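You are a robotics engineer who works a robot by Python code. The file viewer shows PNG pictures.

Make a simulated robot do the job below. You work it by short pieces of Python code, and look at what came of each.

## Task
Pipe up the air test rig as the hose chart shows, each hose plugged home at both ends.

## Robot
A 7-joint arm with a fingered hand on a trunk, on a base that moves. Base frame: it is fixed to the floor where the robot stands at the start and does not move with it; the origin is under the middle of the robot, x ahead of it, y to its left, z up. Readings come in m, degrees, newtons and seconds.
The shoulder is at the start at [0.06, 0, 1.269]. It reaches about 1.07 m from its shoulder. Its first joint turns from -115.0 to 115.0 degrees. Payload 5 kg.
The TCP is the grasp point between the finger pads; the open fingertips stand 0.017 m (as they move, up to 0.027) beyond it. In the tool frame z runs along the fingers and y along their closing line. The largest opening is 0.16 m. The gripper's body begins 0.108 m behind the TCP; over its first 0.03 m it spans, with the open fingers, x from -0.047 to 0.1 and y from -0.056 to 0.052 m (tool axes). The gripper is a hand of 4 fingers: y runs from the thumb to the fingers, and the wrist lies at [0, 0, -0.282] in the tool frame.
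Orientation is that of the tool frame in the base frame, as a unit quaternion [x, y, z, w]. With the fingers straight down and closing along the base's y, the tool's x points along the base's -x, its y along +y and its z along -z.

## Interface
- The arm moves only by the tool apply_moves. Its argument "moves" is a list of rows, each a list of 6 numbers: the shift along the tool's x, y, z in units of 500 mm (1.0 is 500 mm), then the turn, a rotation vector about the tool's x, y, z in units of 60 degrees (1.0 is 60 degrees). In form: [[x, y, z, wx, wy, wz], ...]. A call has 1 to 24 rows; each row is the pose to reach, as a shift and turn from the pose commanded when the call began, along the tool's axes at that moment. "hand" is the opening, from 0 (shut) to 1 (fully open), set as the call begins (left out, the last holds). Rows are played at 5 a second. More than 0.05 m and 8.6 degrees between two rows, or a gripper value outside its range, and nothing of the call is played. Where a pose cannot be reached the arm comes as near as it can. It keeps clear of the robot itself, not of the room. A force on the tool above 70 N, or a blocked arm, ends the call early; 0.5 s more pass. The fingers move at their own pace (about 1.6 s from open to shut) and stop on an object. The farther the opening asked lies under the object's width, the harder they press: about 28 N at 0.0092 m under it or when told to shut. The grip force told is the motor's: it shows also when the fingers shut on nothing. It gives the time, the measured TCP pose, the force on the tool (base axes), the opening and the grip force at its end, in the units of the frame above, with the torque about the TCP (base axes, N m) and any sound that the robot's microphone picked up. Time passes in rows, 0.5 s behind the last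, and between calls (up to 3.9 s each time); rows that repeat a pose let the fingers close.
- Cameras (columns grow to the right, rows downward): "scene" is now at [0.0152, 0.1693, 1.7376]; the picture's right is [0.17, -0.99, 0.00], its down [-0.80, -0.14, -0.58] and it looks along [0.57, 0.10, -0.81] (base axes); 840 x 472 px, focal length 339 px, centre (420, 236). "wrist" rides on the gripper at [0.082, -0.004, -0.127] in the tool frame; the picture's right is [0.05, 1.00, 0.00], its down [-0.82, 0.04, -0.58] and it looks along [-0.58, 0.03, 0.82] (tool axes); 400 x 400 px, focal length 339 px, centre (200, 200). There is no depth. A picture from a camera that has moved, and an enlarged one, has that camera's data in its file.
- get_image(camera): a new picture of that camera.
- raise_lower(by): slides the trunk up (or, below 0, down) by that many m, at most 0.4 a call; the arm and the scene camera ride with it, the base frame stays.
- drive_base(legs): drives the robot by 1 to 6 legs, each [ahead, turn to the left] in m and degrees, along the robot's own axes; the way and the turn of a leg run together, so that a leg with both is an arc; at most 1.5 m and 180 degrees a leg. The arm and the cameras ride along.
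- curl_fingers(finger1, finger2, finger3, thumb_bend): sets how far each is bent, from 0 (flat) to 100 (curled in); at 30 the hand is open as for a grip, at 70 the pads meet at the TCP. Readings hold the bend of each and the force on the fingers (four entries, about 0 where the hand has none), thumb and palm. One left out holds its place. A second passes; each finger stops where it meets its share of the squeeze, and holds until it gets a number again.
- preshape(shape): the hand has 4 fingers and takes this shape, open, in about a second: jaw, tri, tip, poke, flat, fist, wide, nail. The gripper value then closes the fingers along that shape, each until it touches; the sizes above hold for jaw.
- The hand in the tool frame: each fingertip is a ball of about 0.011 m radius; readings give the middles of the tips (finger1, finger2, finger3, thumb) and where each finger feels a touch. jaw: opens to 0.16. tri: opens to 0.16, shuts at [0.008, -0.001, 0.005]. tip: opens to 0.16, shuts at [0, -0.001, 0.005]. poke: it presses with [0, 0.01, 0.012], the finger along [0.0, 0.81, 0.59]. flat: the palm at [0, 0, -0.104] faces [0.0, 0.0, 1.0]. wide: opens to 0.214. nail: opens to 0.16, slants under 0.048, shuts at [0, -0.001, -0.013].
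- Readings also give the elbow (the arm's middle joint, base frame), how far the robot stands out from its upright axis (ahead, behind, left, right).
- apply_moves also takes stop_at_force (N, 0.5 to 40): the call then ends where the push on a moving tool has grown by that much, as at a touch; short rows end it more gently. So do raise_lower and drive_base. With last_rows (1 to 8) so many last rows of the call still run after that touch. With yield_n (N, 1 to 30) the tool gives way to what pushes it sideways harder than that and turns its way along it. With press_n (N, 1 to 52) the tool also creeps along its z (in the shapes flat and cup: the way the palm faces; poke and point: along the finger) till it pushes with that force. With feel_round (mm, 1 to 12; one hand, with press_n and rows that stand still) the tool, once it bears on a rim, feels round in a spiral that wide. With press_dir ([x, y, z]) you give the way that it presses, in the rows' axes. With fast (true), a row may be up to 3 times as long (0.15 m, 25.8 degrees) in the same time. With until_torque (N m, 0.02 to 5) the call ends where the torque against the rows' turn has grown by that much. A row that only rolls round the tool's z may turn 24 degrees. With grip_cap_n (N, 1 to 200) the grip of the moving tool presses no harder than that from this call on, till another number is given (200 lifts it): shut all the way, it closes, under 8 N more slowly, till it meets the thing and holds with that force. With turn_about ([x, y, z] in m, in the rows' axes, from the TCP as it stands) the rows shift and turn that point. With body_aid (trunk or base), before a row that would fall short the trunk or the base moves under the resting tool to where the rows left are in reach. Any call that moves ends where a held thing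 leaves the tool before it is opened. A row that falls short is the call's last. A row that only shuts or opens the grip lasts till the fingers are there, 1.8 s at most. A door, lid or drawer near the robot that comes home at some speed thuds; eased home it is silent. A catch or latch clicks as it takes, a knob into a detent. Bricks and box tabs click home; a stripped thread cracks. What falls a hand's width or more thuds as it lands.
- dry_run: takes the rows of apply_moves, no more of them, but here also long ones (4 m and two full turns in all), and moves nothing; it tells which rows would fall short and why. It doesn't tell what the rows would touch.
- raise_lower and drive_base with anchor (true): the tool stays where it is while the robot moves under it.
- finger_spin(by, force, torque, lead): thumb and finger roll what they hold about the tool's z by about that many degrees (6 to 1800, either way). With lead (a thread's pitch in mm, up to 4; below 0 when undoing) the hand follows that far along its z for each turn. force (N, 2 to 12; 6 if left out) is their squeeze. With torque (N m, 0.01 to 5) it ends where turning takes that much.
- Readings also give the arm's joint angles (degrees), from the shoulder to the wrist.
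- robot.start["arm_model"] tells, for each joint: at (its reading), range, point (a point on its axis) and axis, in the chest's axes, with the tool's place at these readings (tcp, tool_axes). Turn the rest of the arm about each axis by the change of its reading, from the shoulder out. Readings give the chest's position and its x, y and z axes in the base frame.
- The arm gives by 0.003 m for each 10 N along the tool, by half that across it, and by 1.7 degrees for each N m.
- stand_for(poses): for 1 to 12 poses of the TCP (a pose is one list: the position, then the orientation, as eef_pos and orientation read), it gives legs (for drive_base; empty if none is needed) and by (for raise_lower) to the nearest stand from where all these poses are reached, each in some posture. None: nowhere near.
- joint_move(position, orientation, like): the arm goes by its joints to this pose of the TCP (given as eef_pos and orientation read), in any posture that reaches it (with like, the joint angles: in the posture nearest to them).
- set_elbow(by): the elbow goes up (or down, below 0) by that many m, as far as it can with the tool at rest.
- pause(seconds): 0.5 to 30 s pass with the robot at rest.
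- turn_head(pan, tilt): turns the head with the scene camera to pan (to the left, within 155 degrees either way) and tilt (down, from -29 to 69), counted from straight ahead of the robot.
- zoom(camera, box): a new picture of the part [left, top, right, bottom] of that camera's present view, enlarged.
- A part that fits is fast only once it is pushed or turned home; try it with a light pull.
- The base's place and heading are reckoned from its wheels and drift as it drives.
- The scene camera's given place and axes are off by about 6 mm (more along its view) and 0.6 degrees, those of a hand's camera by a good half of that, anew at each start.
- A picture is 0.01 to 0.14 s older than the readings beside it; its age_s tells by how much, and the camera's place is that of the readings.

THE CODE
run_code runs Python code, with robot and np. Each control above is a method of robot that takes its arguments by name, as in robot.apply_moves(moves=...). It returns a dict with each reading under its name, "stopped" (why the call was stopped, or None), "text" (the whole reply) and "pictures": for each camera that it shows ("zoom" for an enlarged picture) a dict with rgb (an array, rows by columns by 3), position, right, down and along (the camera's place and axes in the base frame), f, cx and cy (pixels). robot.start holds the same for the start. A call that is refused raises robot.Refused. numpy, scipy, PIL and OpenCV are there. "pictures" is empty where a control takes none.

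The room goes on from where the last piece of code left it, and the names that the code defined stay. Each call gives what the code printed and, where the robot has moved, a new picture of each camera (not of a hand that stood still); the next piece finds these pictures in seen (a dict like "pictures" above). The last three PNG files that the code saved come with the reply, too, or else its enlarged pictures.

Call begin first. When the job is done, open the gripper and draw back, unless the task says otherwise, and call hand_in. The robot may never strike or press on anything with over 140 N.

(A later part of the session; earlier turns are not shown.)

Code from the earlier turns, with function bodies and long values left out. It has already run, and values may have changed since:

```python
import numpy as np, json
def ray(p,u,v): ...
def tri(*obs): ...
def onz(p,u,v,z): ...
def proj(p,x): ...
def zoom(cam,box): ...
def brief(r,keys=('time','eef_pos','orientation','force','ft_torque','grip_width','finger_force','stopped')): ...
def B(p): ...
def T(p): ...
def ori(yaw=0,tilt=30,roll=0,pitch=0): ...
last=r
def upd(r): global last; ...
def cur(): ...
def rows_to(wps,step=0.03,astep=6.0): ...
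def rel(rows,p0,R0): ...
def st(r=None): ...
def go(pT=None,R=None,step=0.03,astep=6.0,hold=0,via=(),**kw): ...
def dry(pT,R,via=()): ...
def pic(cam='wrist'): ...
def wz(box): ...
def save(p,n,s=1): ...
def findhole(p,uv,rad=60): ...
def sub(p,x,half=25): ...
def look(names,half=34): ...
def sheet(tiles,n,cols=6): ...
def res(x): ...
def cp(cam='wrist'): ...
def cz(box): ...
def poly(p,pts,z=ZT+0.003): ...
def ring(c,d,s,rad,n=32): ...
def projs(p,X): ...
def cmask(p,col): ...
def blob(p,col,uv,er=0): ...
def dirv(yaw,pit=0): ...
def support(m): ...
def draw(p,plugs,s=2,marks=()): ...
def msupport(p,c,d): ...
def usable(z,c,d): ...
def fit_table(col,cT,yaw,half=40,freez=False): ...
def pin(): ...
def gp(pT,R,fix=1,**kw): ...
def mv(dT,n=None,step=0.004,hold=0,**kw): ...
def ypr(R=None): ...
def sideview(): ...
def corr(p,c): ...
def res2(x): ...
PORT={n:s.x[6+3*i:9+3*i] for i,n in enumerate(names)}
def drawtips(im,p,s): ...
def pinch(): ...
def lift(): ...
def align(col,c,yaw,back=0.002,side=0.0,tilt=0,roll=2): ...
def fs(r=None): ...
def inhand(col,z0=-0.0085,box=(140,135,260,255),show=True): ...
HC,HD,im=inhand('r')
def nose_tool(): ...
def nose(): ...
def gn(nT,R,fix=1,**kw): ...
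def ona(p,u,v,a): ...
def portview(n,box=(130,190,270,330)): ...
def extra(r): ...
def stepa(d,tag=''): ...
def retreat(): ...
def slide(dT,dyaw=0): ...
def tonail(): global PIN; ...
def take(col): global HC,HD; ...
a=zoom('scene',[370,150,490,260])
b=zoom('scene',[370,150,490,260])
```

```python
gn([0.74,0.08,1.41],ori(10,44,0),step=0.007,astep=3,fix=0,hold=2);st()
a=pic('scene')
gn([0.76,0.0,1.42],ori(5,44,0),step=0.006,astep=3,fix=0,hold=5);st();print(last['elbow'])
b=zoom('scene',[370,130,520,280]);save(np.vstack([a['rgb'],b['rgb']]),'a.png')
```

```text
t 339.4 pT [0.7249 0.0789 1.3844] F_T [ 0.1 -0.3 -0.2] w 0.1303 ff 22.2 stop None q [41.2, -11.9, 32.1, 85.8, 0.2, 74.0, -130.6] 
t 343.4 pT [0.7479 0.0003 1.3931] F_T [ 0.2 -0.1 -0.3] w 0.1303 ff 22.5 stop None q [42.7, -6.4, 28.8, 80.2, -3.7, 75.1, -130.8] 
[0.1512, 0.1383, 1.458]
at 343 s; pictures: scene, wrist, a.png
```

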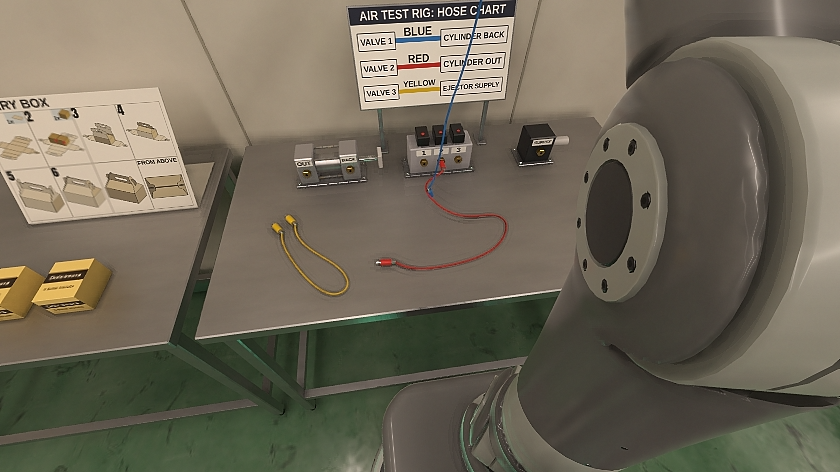

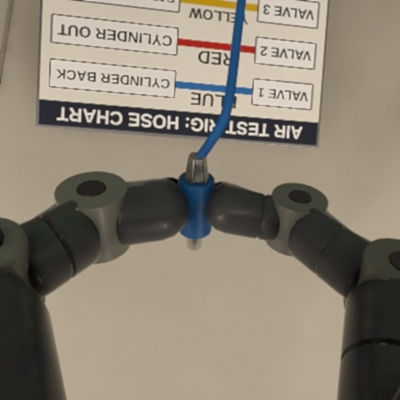

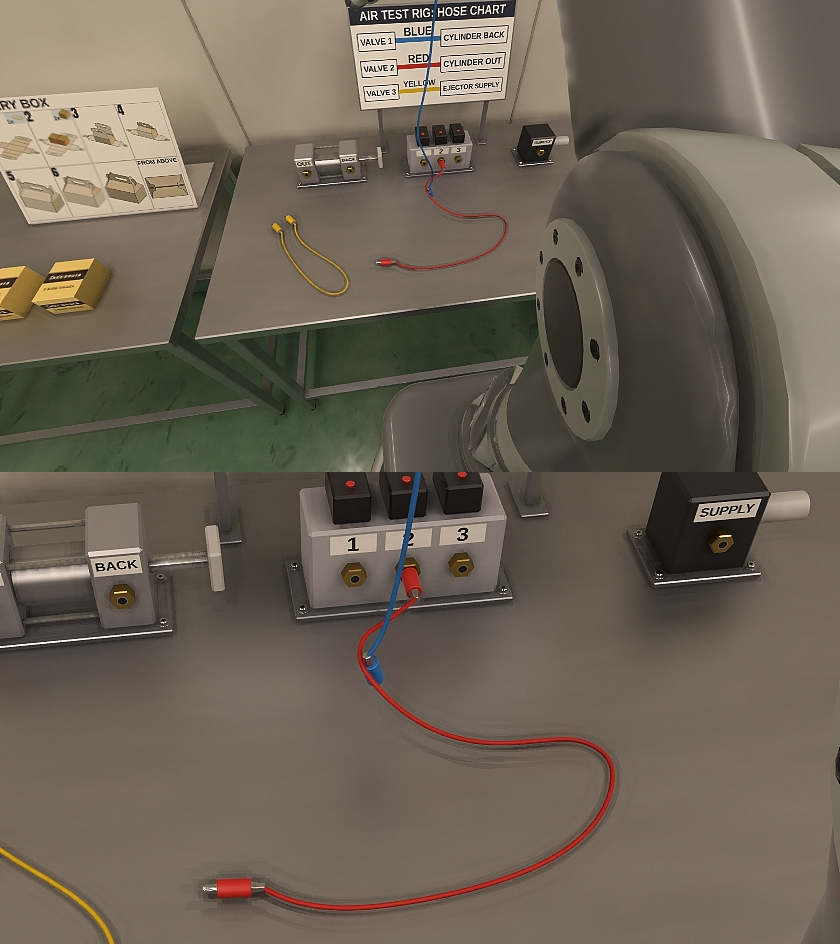

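```python
b=zoom('scene',[405,165,455,205]);save(b,'a.png',1.5)
r=upd(robot.pause(seconds=1));print(T(r['mean force']) if 'mean force' in r else r['force'])
print(T(b['position']))
```

```text
[ 0.0197 -0.1289 -0.49  ]
[0.1451 0.1913 1.538 ]
at 344 s; pictures: scene, wrist, a.png
```

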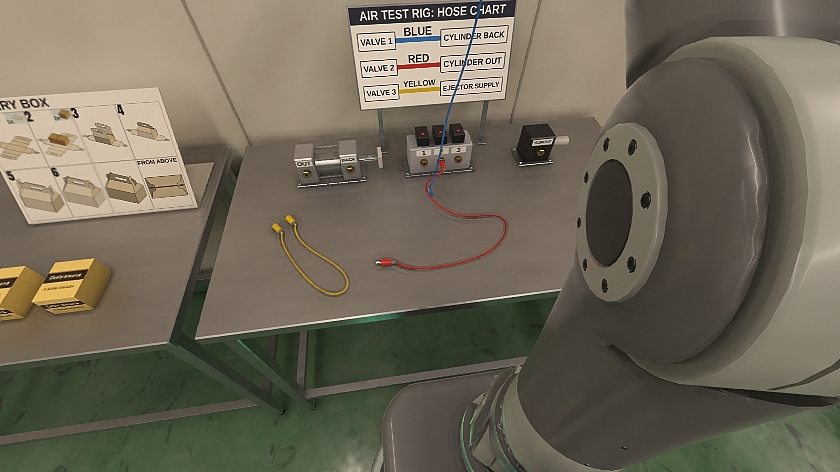

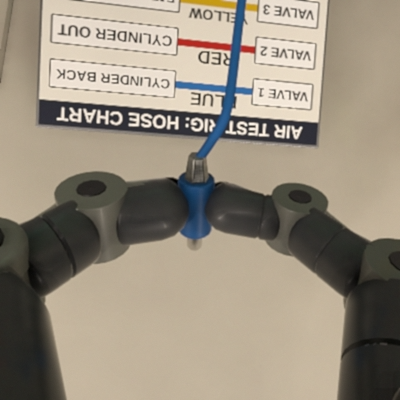

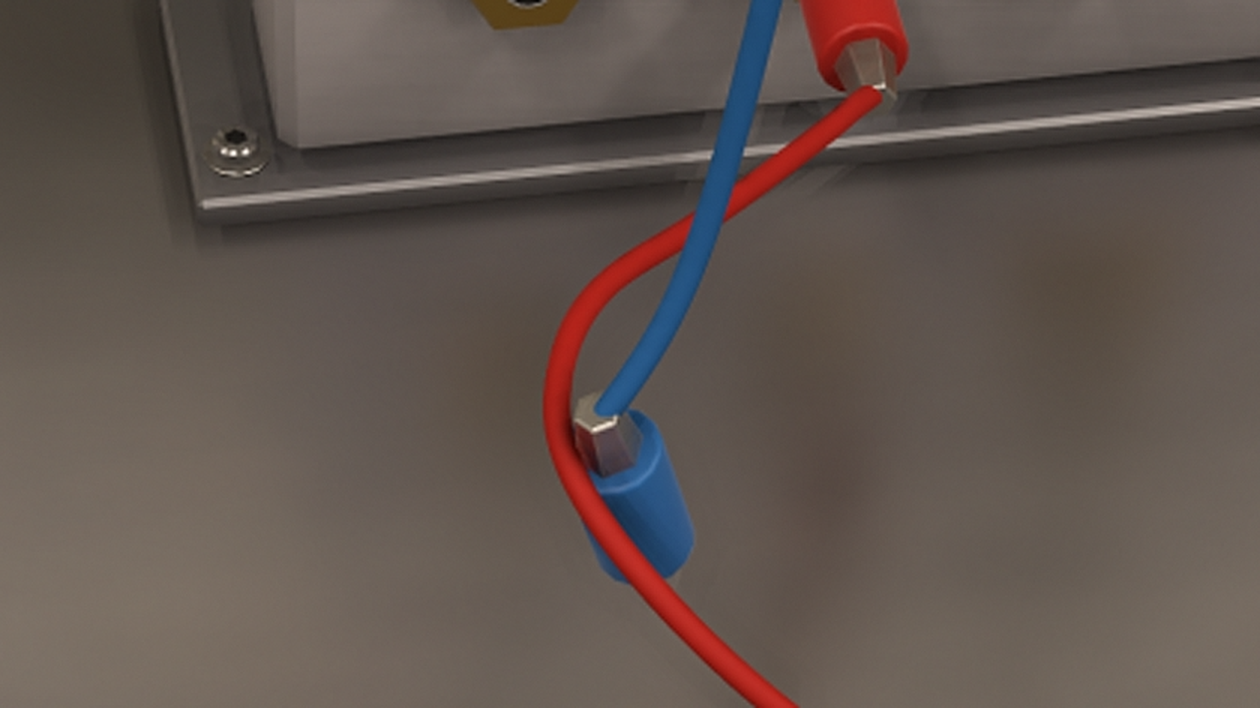

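```python
gn([0.79,-0.06,1.36],ori(0,42,0),step=0.006,astep=3,fix=0,hold=2);st()
a=zoom('scene',[390,150,510,250])
gn([0.80,-0.14,1.33],ori(0,40,0),step=0.006,astep=3,fix=0,hold=4);st()
b=zoom('scene',[390,150,510,250]);save(np.vstack([a['rgb'],b['rgb']]),'a.png')
```

```text
t 348.0 pT [ 0.772  -0.0584  1.3362] F_T [-0.1 -0.3 -0.2] w 0.1303 ff 22.1 stop None q [43.2, -2.4, 27.5, 84.6, -4.8, 66.9, -126.8] 
t 351.8 pT [ 0.7864 -0.1373  1.3053] F_T [-0.3 -0.1 -0.3] w 0.1303 ff 22.5 stop None q [45.5, 4.6, 23.7, 81.2, -3.8, 67.9, -134.8]
at 352 s; pictures: scene, wrist, a.png
```

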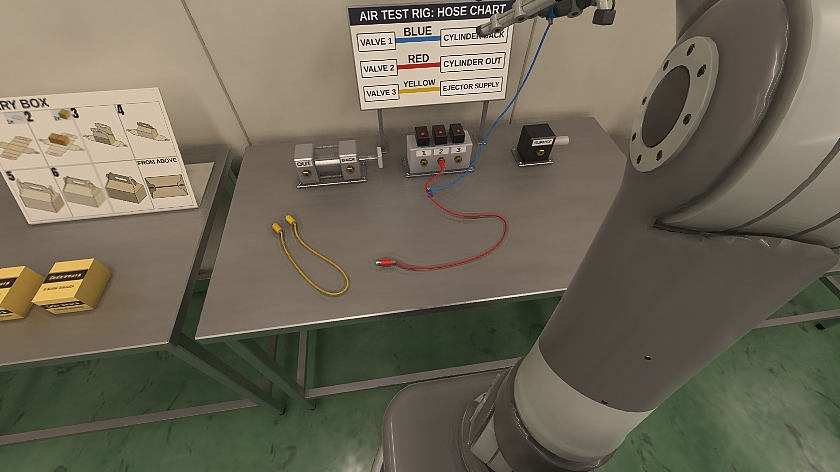

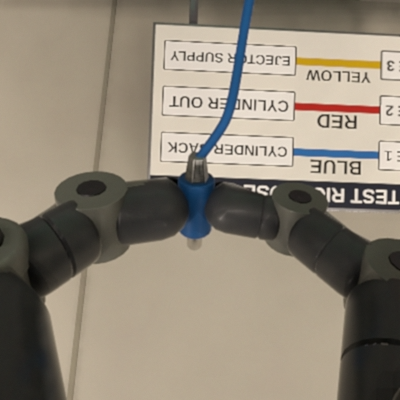

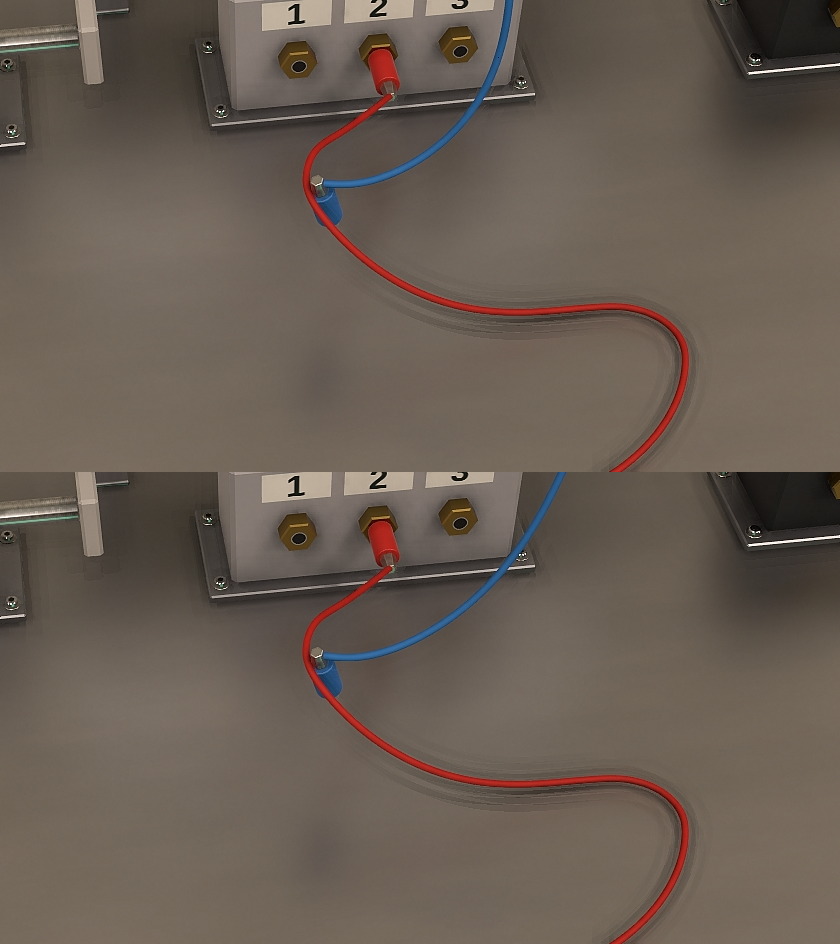

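```python
ims=[]
for k in range(3):
    r=mv([-0.005,-0.04,-0.005],step=0.005,hold=2,stop_at_force=3);st()
    ims.append(zoom('scene',[390,150,510,250])['rgb'])
    if r['stopped']: break
save(np.vstack(ims),'a.png')
```

```text
t 354.2 pT [ 0.7819 -0.1776  1.2997] F_T [-0.7 -0.3  0. ] w 0.1303 ff 22.4 stop None q [47.8, 6.6, 21.9, 79.5, -1.9, 69.4, -140.1] 
t 356.6 pT [ 0.776  -0.2165  1.2944] F_T [-0.1 -0.2 -0.4] w 0.1303 ff 22.6 stop None q [54.9, 9.2, 26.2, 77.3, -2.1, 70.7, -143.9] 
t 359.8 pT [ 0.7693 -0.2582  1.2911] F_T [-0.4 -0.1 -0. ] w 0.1303 ff 21.9 stop None q [56.9, 12.3, 25.0, 74.4, -1.6, 72.4, -148.2]
at 360 s; pictures: scene, wrist, a.png
```

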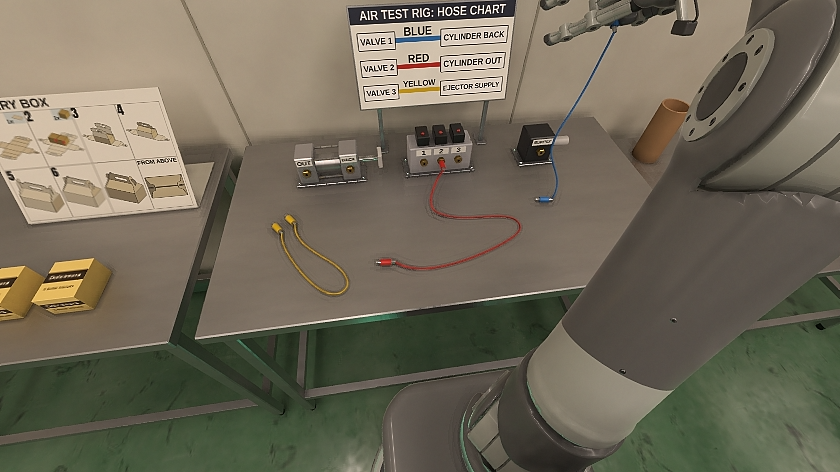

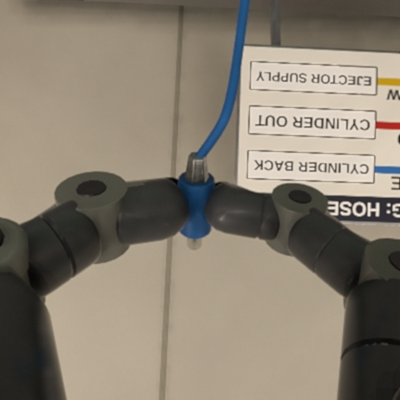

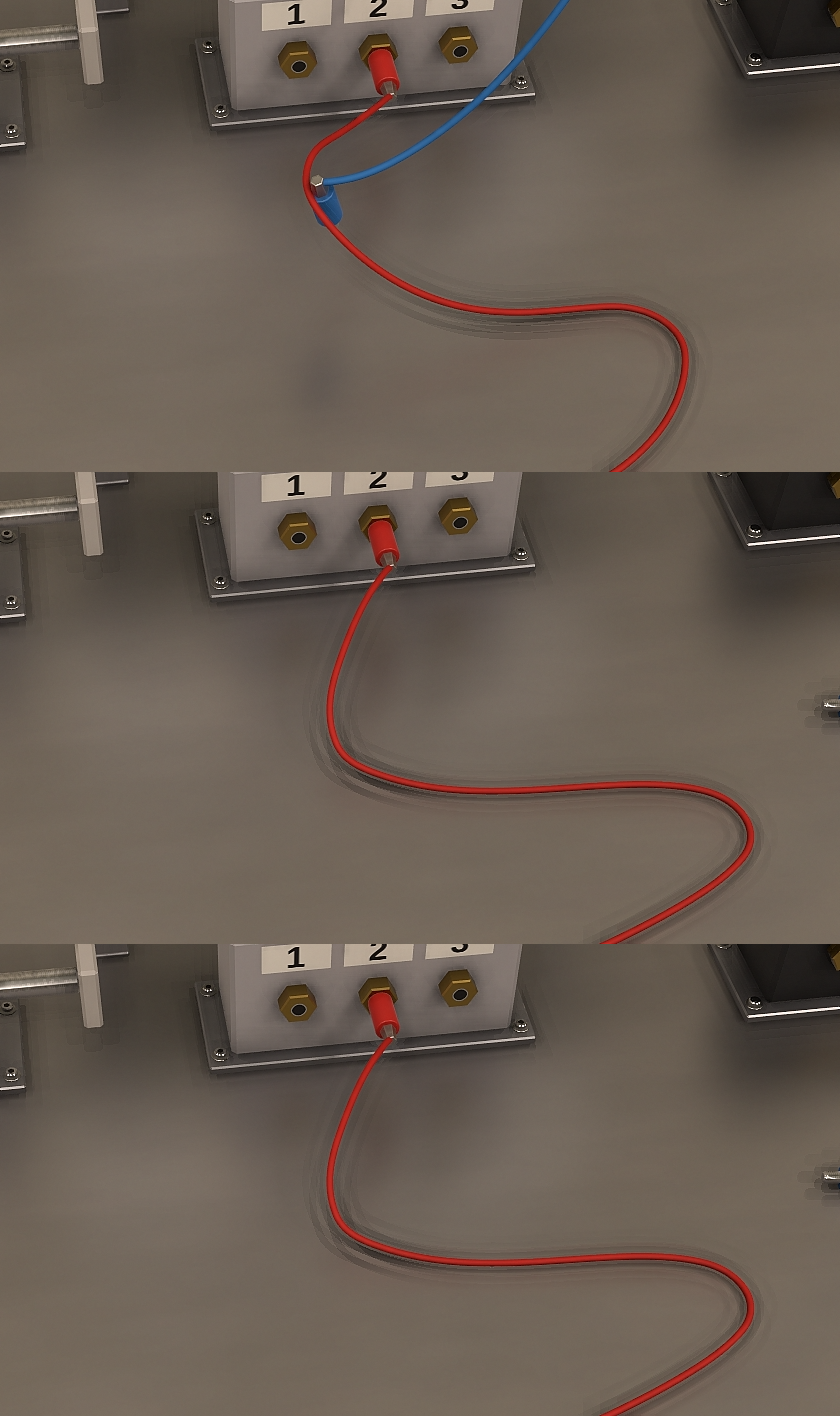

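```python
def smooth(pts,dt=0.2,v=0.05):
    # pts: list of (noseT,R); eased path
    wps=[(B(np.array(n)-T(R@nose_tool())),R) for n,R in pts]
    dense=rows_to(wps,0.001,0.3);N=len(dense);n=max(4,int(N*0.001/v/dt))
    s=(1-np.cos(np.pi*np.arange(1,n+1)/n))/2
    rows=[dense[min(N-1,max(0,int(round(x*N))-1))] for x in s]
    p0,R0=cur()
    while rows:
        ch,rows=rows[:24],rows[24:]
        r=upd(robot.apply_moves(moves=rel(ch,p0,R0)));p0,R0=ch[-1]
        if r['stopped'] or np.linalg.norm(np.array(r['eef_pos'])-p0)>0.01: print('STOP/SHORT',r['text']);break
    return r
dry([0.75,-0.24,1.45],ori(0,45,0),)
dry([0.80,0.13,1.45],ori(0,45,0),via=[([0.75,-0.24,1.45],ori(0,45,0))])
smooth([([0.78,-0.24,1.47],ori(0,45,0))],v=0.04);upd(robot.pause(seconds=3));st()
a=pic('scene')
smooth([([0.76,-0.05,1.48],ori(0,45,0))],v=0.042);smooth([([0.82,0.13,1.46],ori(0,45,0))],v=0.042);upd(robot.pause(seconds=4));st();fs()
save(a,'a.png')
```

```text
every row is in reach
fingertips at the last pose, as now bent (base frame): [[0.705, 0.187, 1.438], [0.772, 0.093, 1.458], [0.742, 0.205, 1.481], [0.781, 0.066, 1.46]]
every row is in reach
fingertips at the last pose, as now bent (base frame): [[0.601, 0.545, 1.437], [0.668, 0.452, 1.456], [0.639, 0.563, 1.48], [0.678, 0.424, 1.459]]
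t 366.9 pT [ 0.7672 -0.2357  1.4417] F_T [ 0.  -0.1 -0.2] w 0.1303 ff 22.2 stop None q [51.1, 16.7, 24.0, 46.9, -13.7, 93.5, -146.2] 
t 381.2 pT [0.8079 0.1321 1.4346] F_T [-0.   0.  -0.4] w 0.1302 ff 22.9 stop None q [22.0, 7.6, 40.4, 61.4, -40.7, 81.7, -97.6] 
  ff [0.0, 23.4, 0.0, 0.1, 22.9, 0.0] tips [[0.0305, 0.1247, -0.0151], [0.0007, 0.0124, -0.013], [-0.0293, 0.1257, -0.0157], [0.0001, -0.0173, -0.0153]] touch [None, [-0.0003, 0.0049, -0.0089], None, [0.0006, -0.0082, -0.0099]] [0.0, 74.0, 0.0, 87.0]
at 381 s; pictures: scene, wrist, a.png
```

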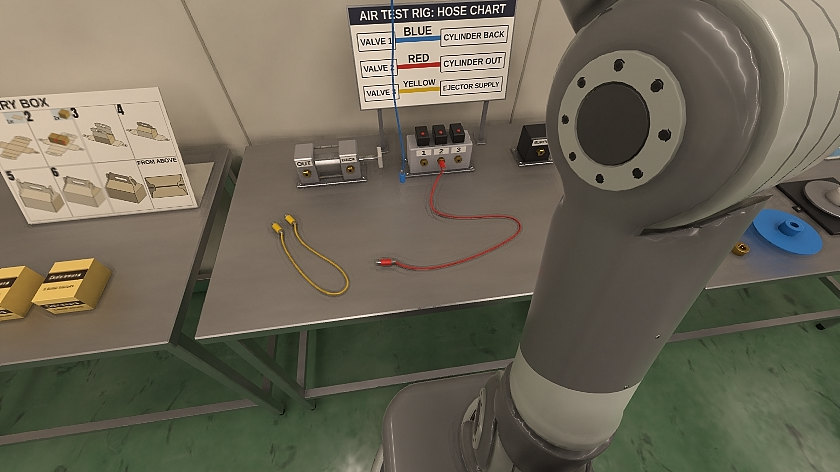

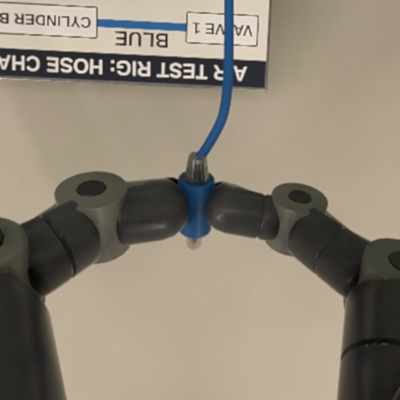

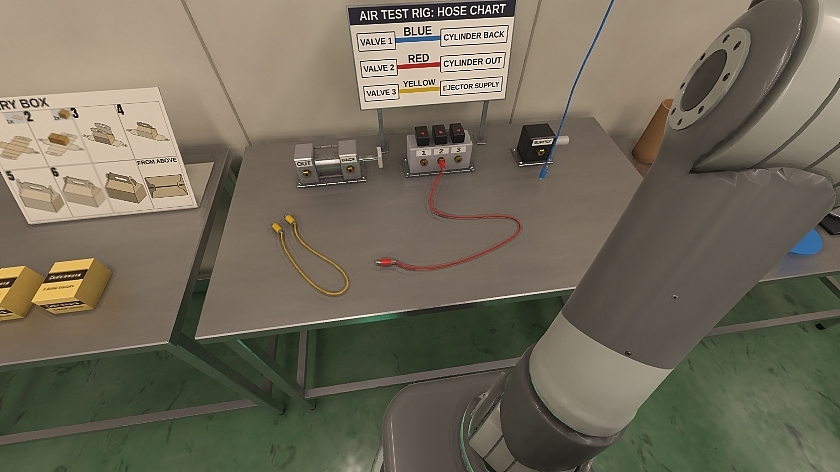

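```python
smooth([([0.83,0.13,1.375],ori(0,42,0))],v=0.03);st()
smooth([([0.75,0.13,1.345],ori(0,40,0)),([0.70,0.14,1.27],ori(0,33,0))],v=0.04);st()
a=zoom('scene',[310,130,490,280])
smooth([([0.69,0.19,1.17],ori(0,25,0)),([0.72,0.26,1.08],ori(0,12,0)),([0.80,0.275,0.98],ori(0,0,0))],v=0.06);st();fs()
b=zoom('scene',[310,130,490,280]);save(np.vstack([a['rgb'],b['rgb']]),'a.png')
```

```text
t 384.4 pT [0.8138 0.1317 1.3496] F_T [-0.3 -0.3  0. ] w 0.1302 ff 22.7 stop None q [24.1, 5.4, 39.2, 75.1, -33.8, 70.6, -93.2] 
t 389.2 pT [0.6806 0.1437 1.2485] F_T [-0.3  0.7 -1.1] w 0.1302 ff 23.3 stop None q [30.6, -15.5, 36.8, 102.7, -12.7, 67.0, -102.0] 
t 395.7 pT [0.7716 0.2758 0.9717] F_T [-0.6 -0.5 -1.5] w 0.1302 ff 24.3 stop None q [6.0, 41.1, 44.2, 77.9, -53.6, 86.0, -75.5] 
  ff [0.1, 24.0, 0.0, 0.0, 24.0, 0.0] tips [[0.0305, 0.1247, -0.0151], [0.0007, 0.0124, -0.013], [-0.0293, 0.1257, -0.0157], [0.0001, -0.0173, -0.0153]] touch [None, [0.0002, 0.005, -0.0085], None, [-0.0003, -0.0081, -0.0086]] [0.0, 74.0, 0.0, 87.0]
at 396 s; pictures: scene, wrist, a.png
```

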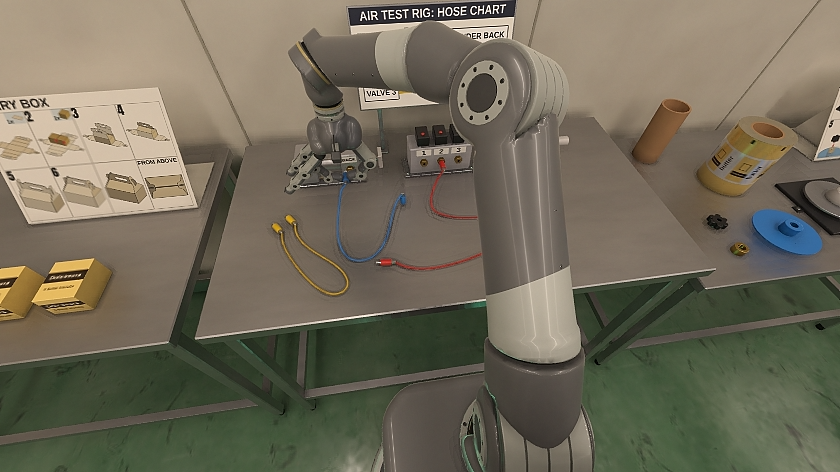

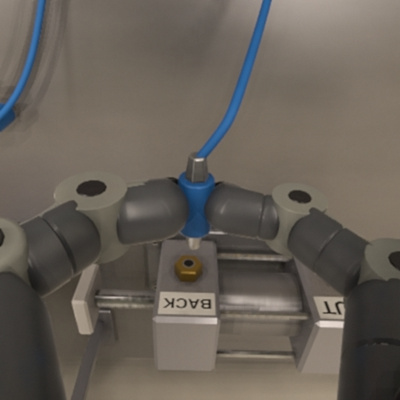

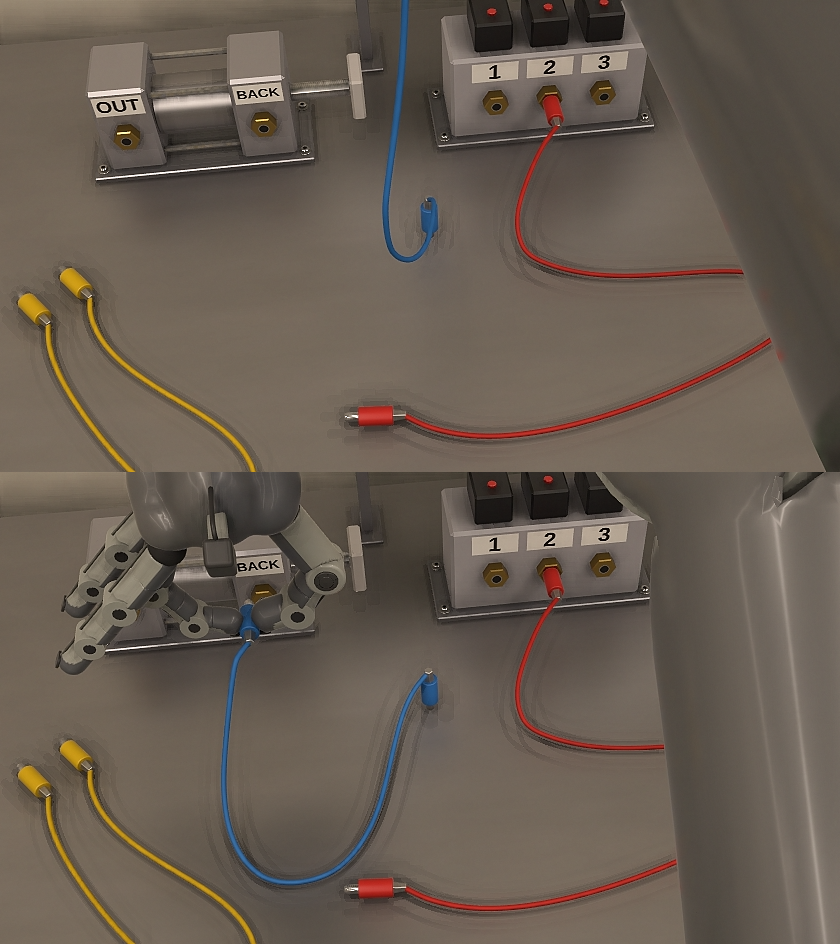

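```python
old=HC.copy()
HC,d,im0=inhand('b',z0=-0.0068);print(old*1000)
Ri=ori(0,0,40);P=PORT['BACK']
dry(P+[0.012,0,0]-T(Ri@nose_tool()),Ri)
gn(P+[-0.06,0,0.04],Ri,step=0.012,astep=4,fix=0);st()
gn(P+[-0.02,0,0],Ri,step=0.008,hold=3,fix=2);st();print(nose(),ypr());fs()
im,X,N=portview('BACK');save(np.hstack([im0,im]),'a.png')
```

```text
in hand mm [-3.3 -2.4 -6.9] yaw(left),pitch(up) [ 0.3 -2.4] rms 1.16
[-3.1821 -2.0229 -8.7225]
every row is in reach
fingertips at the last pose, as now bent (base frame): [[0.624, 0.674, 0.988], [0.685, 0.609, 0.913], [0.679, 0.699, 0.989], [0.695, 0.587, 0.897]]
t 398.9 pT [0.8009 0.2792 0.9352] F_T [ 0.6 -1.   0.2] w 0.1302 ff 24.2 stop None q [34.0, 57.3, 64.4, 86.6, -29.2, 59.6, -88.0] 
t 402.0 pT [0.8396 0.2798 0.8969] F_T [ 0.2  0.3 -0.5] w 0.1302 ff 24.1 stop None q [29.1, 63.4, 60.9, 78.0, -31.2, 61.1, -91.0] 
[0.8674 0.2734 0.9005] [-0.4 -0.2 40.2]
  ff [0.0, 24.3, 0.1, 0.0, 24.3, 0.0] tips [[0.0305, 0.1247, -0.0151], [0.0007, 0.0124, -0.013], [-0.0293, 0.1257, -0.0157], [0.0001, -0.0173, -0.0153]] touch [None, [-0.0004, 0.0048, -0.0079], None, [0.0003, -0.0081, -0.0095]] [0.0, 74.0, 0.0, 87.0]
hole seen [0.8882 0.2714 0.9005] minus map [ 0.     -0.0013  0.0001] hole-nose [ 0.0205 -0.0015  0.0005]
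at 402 s; pictures: scene, wrist, a.png
```

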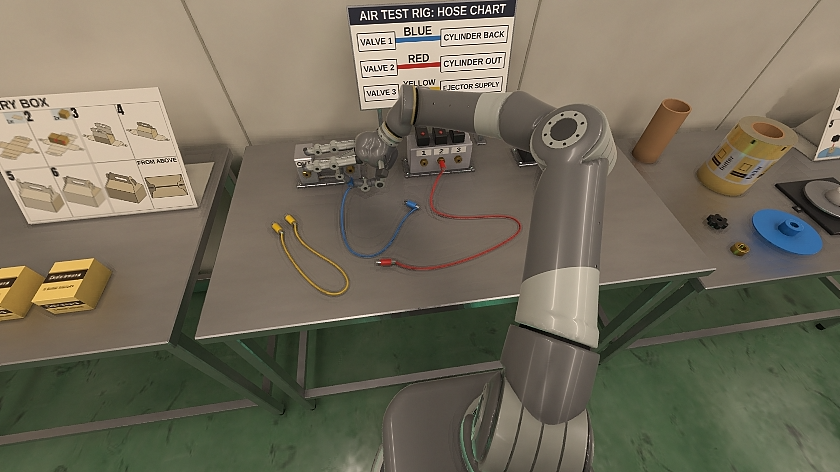

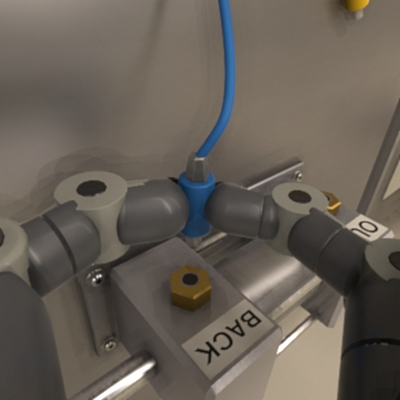

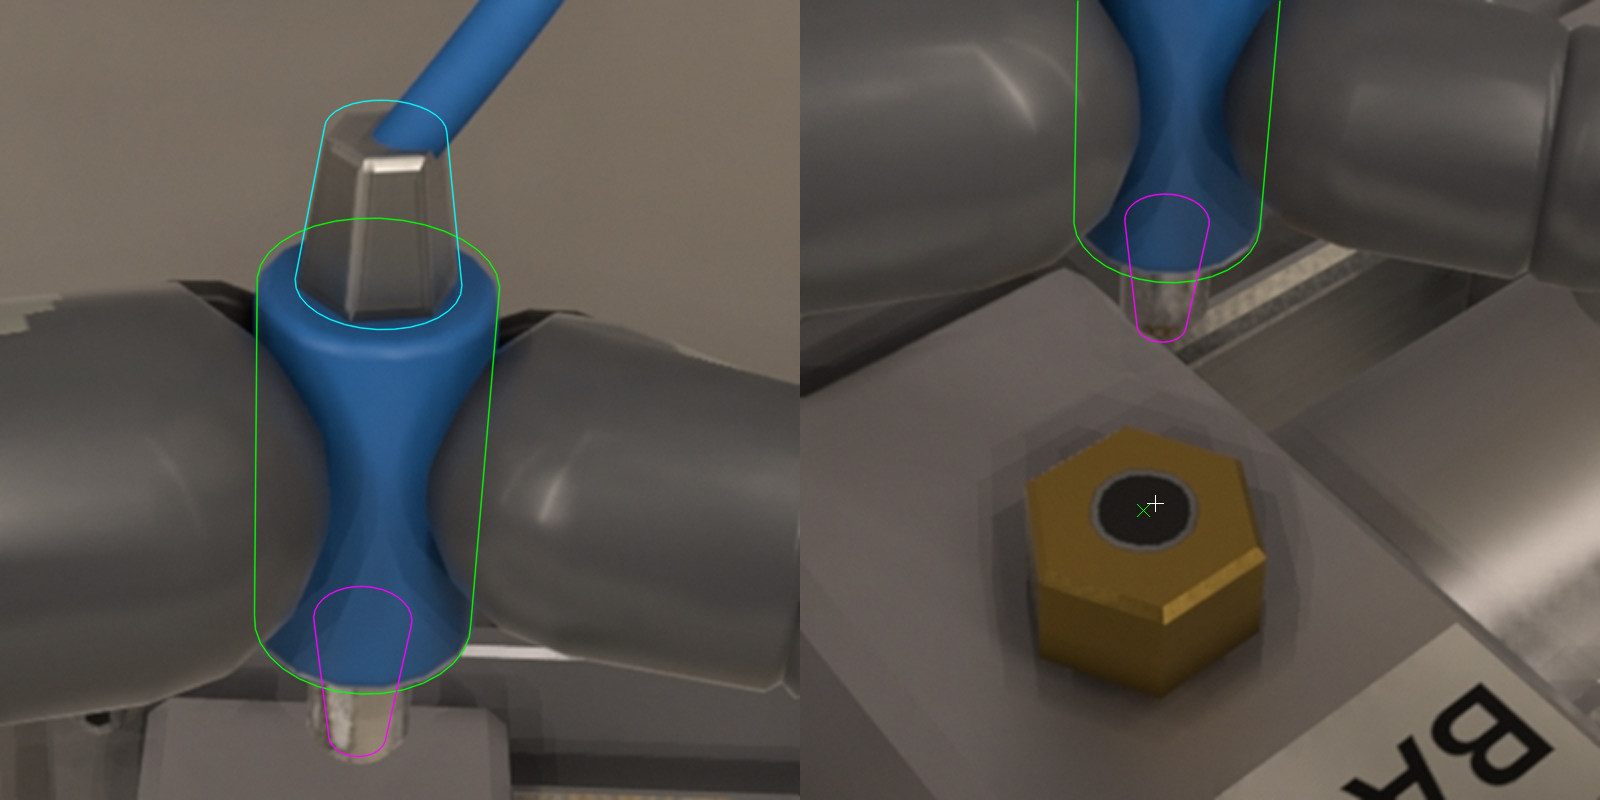

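```python
def enter(n):
    global P
    P=PORT[n]
    im,X,N=portview(n)
    t=(X+P)/2 if X is not None else P
    d=t-N;mv([d[0]-0.006,d[1],d[2]],step=0.004,hold=2)
    im0,X,N=portview(n)
    t=(X+P)/2 if X is not None else P
    d=t-N
    if np.hypot(d[1],d[2])>0.001: mv([0,d[1]*0.7,d[2]*0.7],n=1,hold=2);print('nudged',d)
    r=mv([0.016,0,0],step=0.001,stop_at_force=4.5);st();print('depth %.1f'%((nose()[0]-P[0])*1000));fs()
    im,_,_=portview(n,(130,140,270,280));return np.hstack([im0,im])
save(enter('BACK'),'a.png')
```

```text
hole seen [0.8882 0.2714 0.9005] minus map [ 0.     -0.0013  0.0001] hole-nose [ 0.0205 -0.0015  0.0005]
hole seen [0.8882 0.2717 0.9019] minus map [ 0.     -0.001   0.0015] hole-nose [ 0.0055 -0.0012  0.0007]
t 406.9 pT [0.867  0.2789 0.8969] F_T [-1.1  2.7 -0.2] w 0.1301 ff 24.1 stop stopped in row 16: the force on the tool changed by as much as was asked; the commanded pose now lies on the row's line, as far along as the tool got q [25.8, 65.7, 59.6, 70.5, -32.4, 65.7, -93.7] 
depth 6.5
  ff [0.0, 25.4, 0.0, 0.0, 23.7, 0.0] tips [[0.0305, 0.1247, -0.0151], [0.0007, 0.0124, -0.013], [-0.0293, 0.1257, -0.0157], [0.0001, -0.0173, -0.0153]] touch [None, [-0.0007, 0.0049, -0.0078], None, [-0.001, -0.0085, -0.0075]] [0.0, 74.0, 0.0, 87.0]
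no hole; map-nose [-0.0062  0.0006  0.0001]
at 407 s; pictures: scene, wrist, a.png
```

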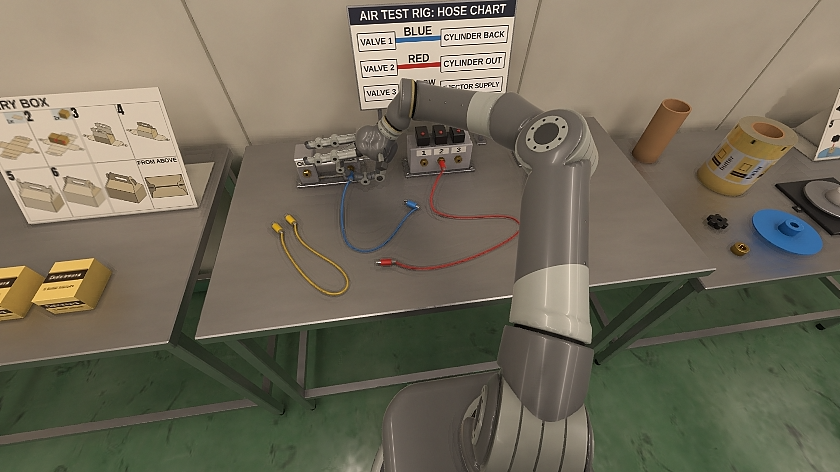

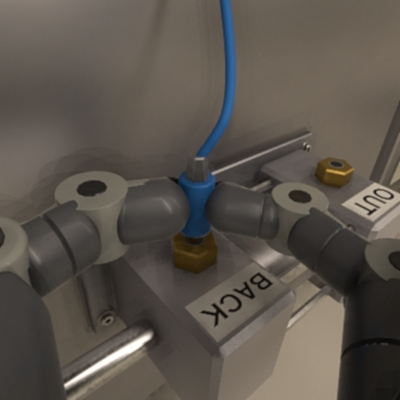

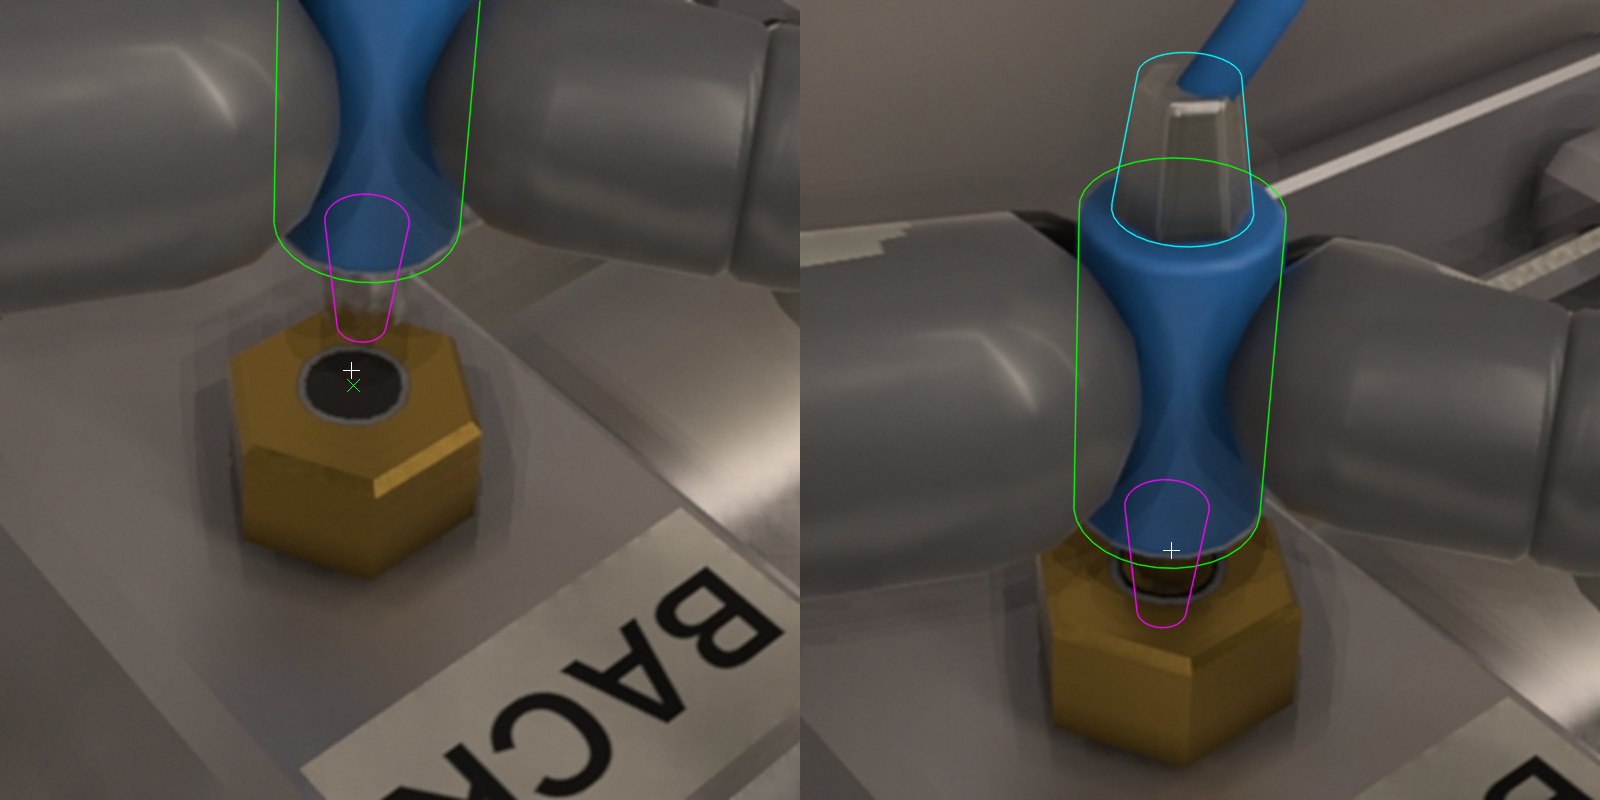

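```python
def stepf(d,F,tag=''):
    lat=np.array([0,F[1],F[2]]);lat=lat*0.00015 if np.linalg.norm(lat)>1.8 else lat*0
    r=mv(np.array([d,0,0])+np.clip(lat,-0.0006,0.0006),n=1,hold=2);F=T(r.get('mean force',r['force']))
    print(tag,'depth %.1f'%((nose()[0]-P[0])*1000),F.round(1),r['finger forces'],extra(r));return F,r
def home():
    F=T(last['force']);snap=False
    for i in range(26):
        F,r=stepf(0.001,F,'push')
        if any('snap' in l or 'click' in l for l in extra(r)): snap=True;break
        if F[0]<-24 or r['stopped']: break
    if not snap: print('NO SNAP');return False
    for i in range(2): F,r=stepf(0.001,F,'seat')
    for i in range(16):
        F,r=stepf(-0.002 if F[0]<-5 else -0.001,F,'back')
        if F[0]>4.5: break
    for i in range(3):
        F,r=stepf(0.001,F,'ease')
        if F[0]<2.5: break
    return True
ok=home()
im,_,_=portview('BACK',(130,140,270,280));save(im,'a.png');fs()
```

```text
push depth 6.5 [-2.4  1.8  0.4] [0.1, 25.6, 0.0, 0.1, 23.6, 0.1] []
push depth 6.6 [-5.6  0.4  1.1] [0.0, 25.2, 0.0, 0.1, 24.6, 0.0] []
push depth 7.7 [-5.9  0.2  1. ] [0.0, 25.2, 0.0, 0.1, 24.8, 0.0] []
push depth 7.7 [-6.   0.2  0.7] [0.1, 25.1, 0.0, 0.0, 24.8, 0.0] []
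push depth 8.0 [-7.  -0.3  0.6] [0.0, 24.9, 0.0, 0.1, 25.1, 0.0] []
push depth 9.0 [-9.2 -0.7 -0.3] [0.1, 24.9, 0.0, 0.0, 25.7, 0.1] []
push depth 9.2 [-10.8  -0.6   0.3] [0.0, 24.9, 0.1, 0.1, 25.2, 0.1] []
push depth 10.3 [-12.9  -2.    1.1] [0.0, 24.8, 0.0, 0.0, 26.4, 0.0] []
push depth 10.4 [-13.8  -1.3   0.6] [0.0, 24.9, 0.0, 0.0, 26.1, 0.0] []
push depth 10.8 [-15.3  -2.7   0.9] [0.0, 24.7, 0.0, 0.1, 26.7, 0.0] []
push depth 9.0 [-15.6  -2.4   0.1] [0.1, 24.8, 0.1, 0.0, 26.5, 0.1] []
push depth 13.8 [-12.   -0.9   0.7] [0.0, 25.1, 0.0, 0.0, 25.9, 0.1] ['heard: snap']
seat depth 14.1 [-12.5  -1.1  -0.7] [0.0, 24.8, 0.1, 0.1, 26.9, 0.1] []
seat depth 14.1 [-13.4  -1.9  -1.1] [0.0, 24.6, 0.0, 0.0, 27.1, 0.1] []
back depth 14.1 [-10.4  -1.4   0.7] [0.0, 24.8, 0.0, 0.0, 26.4, 0.1] []
back depth 14.1 [-5.1  0.8  1. ] [0.0, 25.6, 0.1, 0.1, 25.1, 0.0] []
back depth 14.0 [-2.5  1.8 -0.5] [0.1, 25.6, 0.1, 0.1, 24.8, 0.0] []
back depth 14.0 [-0.8  0.4  0.3] [0.0, 25.5, 0.0, 0.0, 24.8, 0.0] []
back depth 13.8 [ 2.5  1.9 -0.2] [0.0, 25.9, 0.0, 0.0, 24.1, 0.1] []
back depth 14.6 [6.2 1.8 0.2] [0.0, 26.0, 0.0, 0.0, 24.3, 0.0] []
ease depth 14.6 [ 4.5  0.9 -0.1] [0.0, 25.8, 0.1, 0.0, 24.5, 0.1] []
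ease depth 14.6 [ 4.   1.1 -0.2] [0.0, 25.8, 0.0, 0.0, 24.4, 0.1] []
ease depth 14.6 [2.8 0.6 0.8] [0.0, 25.7, 0.1, 0.0, 24.6, 0.1] []
no hole; map-nose [-0.0146  0.001   0.0007]
  ff [0.0, 25.7, 0.1, 0.0, 24.6, 0.1] tips [[0.0305, 0.1247, -0.0151], [0.0007, 0.0124, -0.013], [-0.0293, 0.1257, -0.0157], [-0.0001, -0.0169, -0.0156]] touch [None, [-0.001, 0.0051, -0.006], None, [-0.0004, -0.0081, -0.0083]] [0.0, 74.0, 0.0, 87.0]
at 423 s; pictures: scene, wrist, a.png
```

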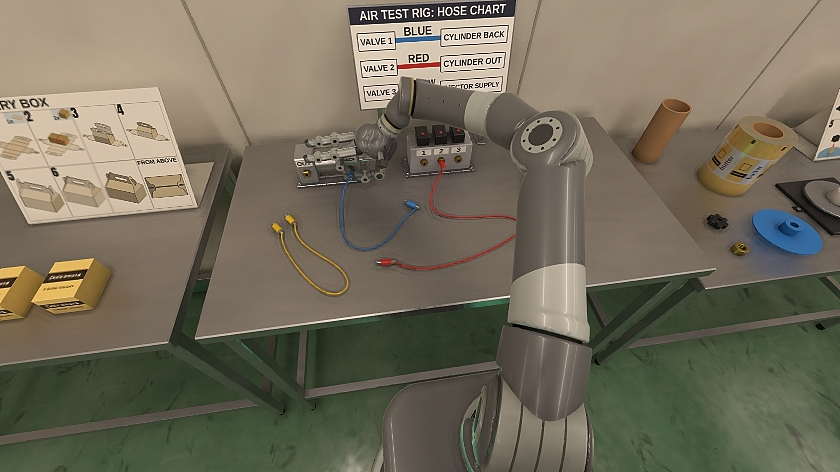

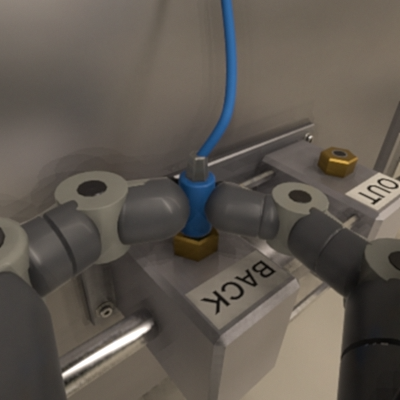

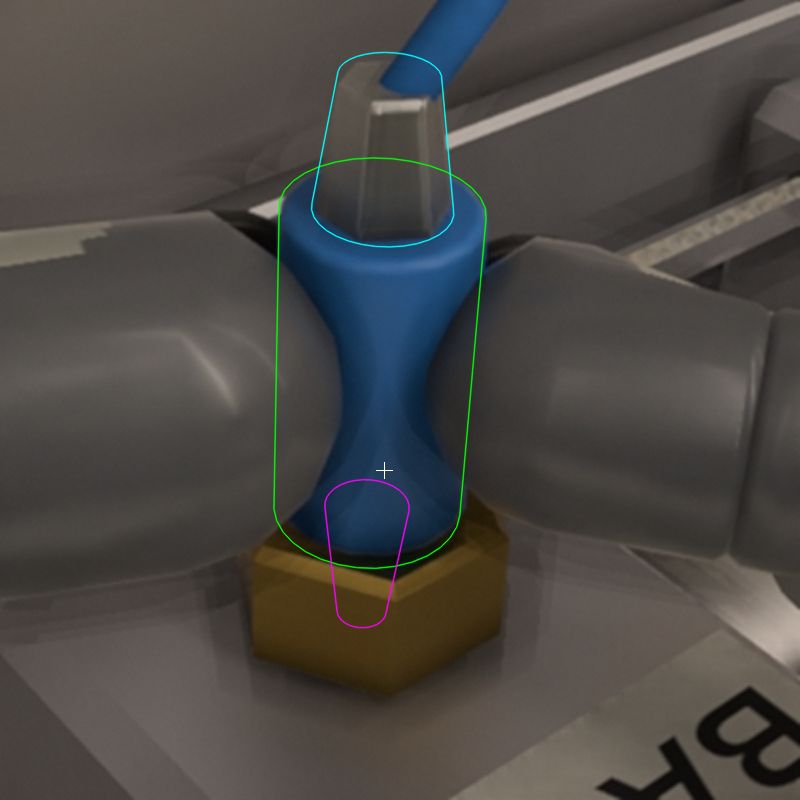

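```python
def release(h=0.16):
    r=upd(robot.apply_moves(moves=[[0]*6]*6,hand=h));st();fs()
    a=cz([130,140,270,280]);r=retreat();st();return a
a=release()
go([0.79,0.2,0.98],ori(0,10,10),step=0.02)
go([0.73,0.13,0.96],ori(-30,0,0),hold=3,hand=0.15);st()
p=cp();save(np.hstack([a['rgb'],p['rgb']]),'a.png',2)
save(zoom('scene',[310,130,490,280]),'b.png')
```

```text
t 425.2 pT [0.8749 0.277  0.8958] F_T [ 0.6 -0.1  0.2] w 0.0263 ff 0.1 stop None q [24.8, 66.3, 59.1, 68.3, -32.6, 67.0, -94.5] 
  ff [0.0, 0.0, 0.0, 0.1, 0.1, 0.0] tips [[0.0305, 0.1247, -0.0151], [0.0004, 0.0237, -0.0117], [-0.0298, 0.1252, -0.0149], [0.0005, -0.025, -0.0136]] touch None [1.0, 69.0, 1.0, 54.0]
t 427.5 pT [0.8621 0.25   0.931 ] F_T [-0.8 -0.3  0. ] w 0.0263 ff 0.0 stop None q [28.9, 62.5, 60.6, 71.1, -31.8, 69.6, -95.8] 
t 431.1 pT [0.7299 0.1311 0.9609] F_T [-0.3 -0.5  0.1] w 0.0245 ff 0.1 stop None q [24.0, 29.7, 43.8, 96.7, -43.6, 74.4, -54.1]
at 431 s; pictures: scene, wrist, a.png, b.png
```

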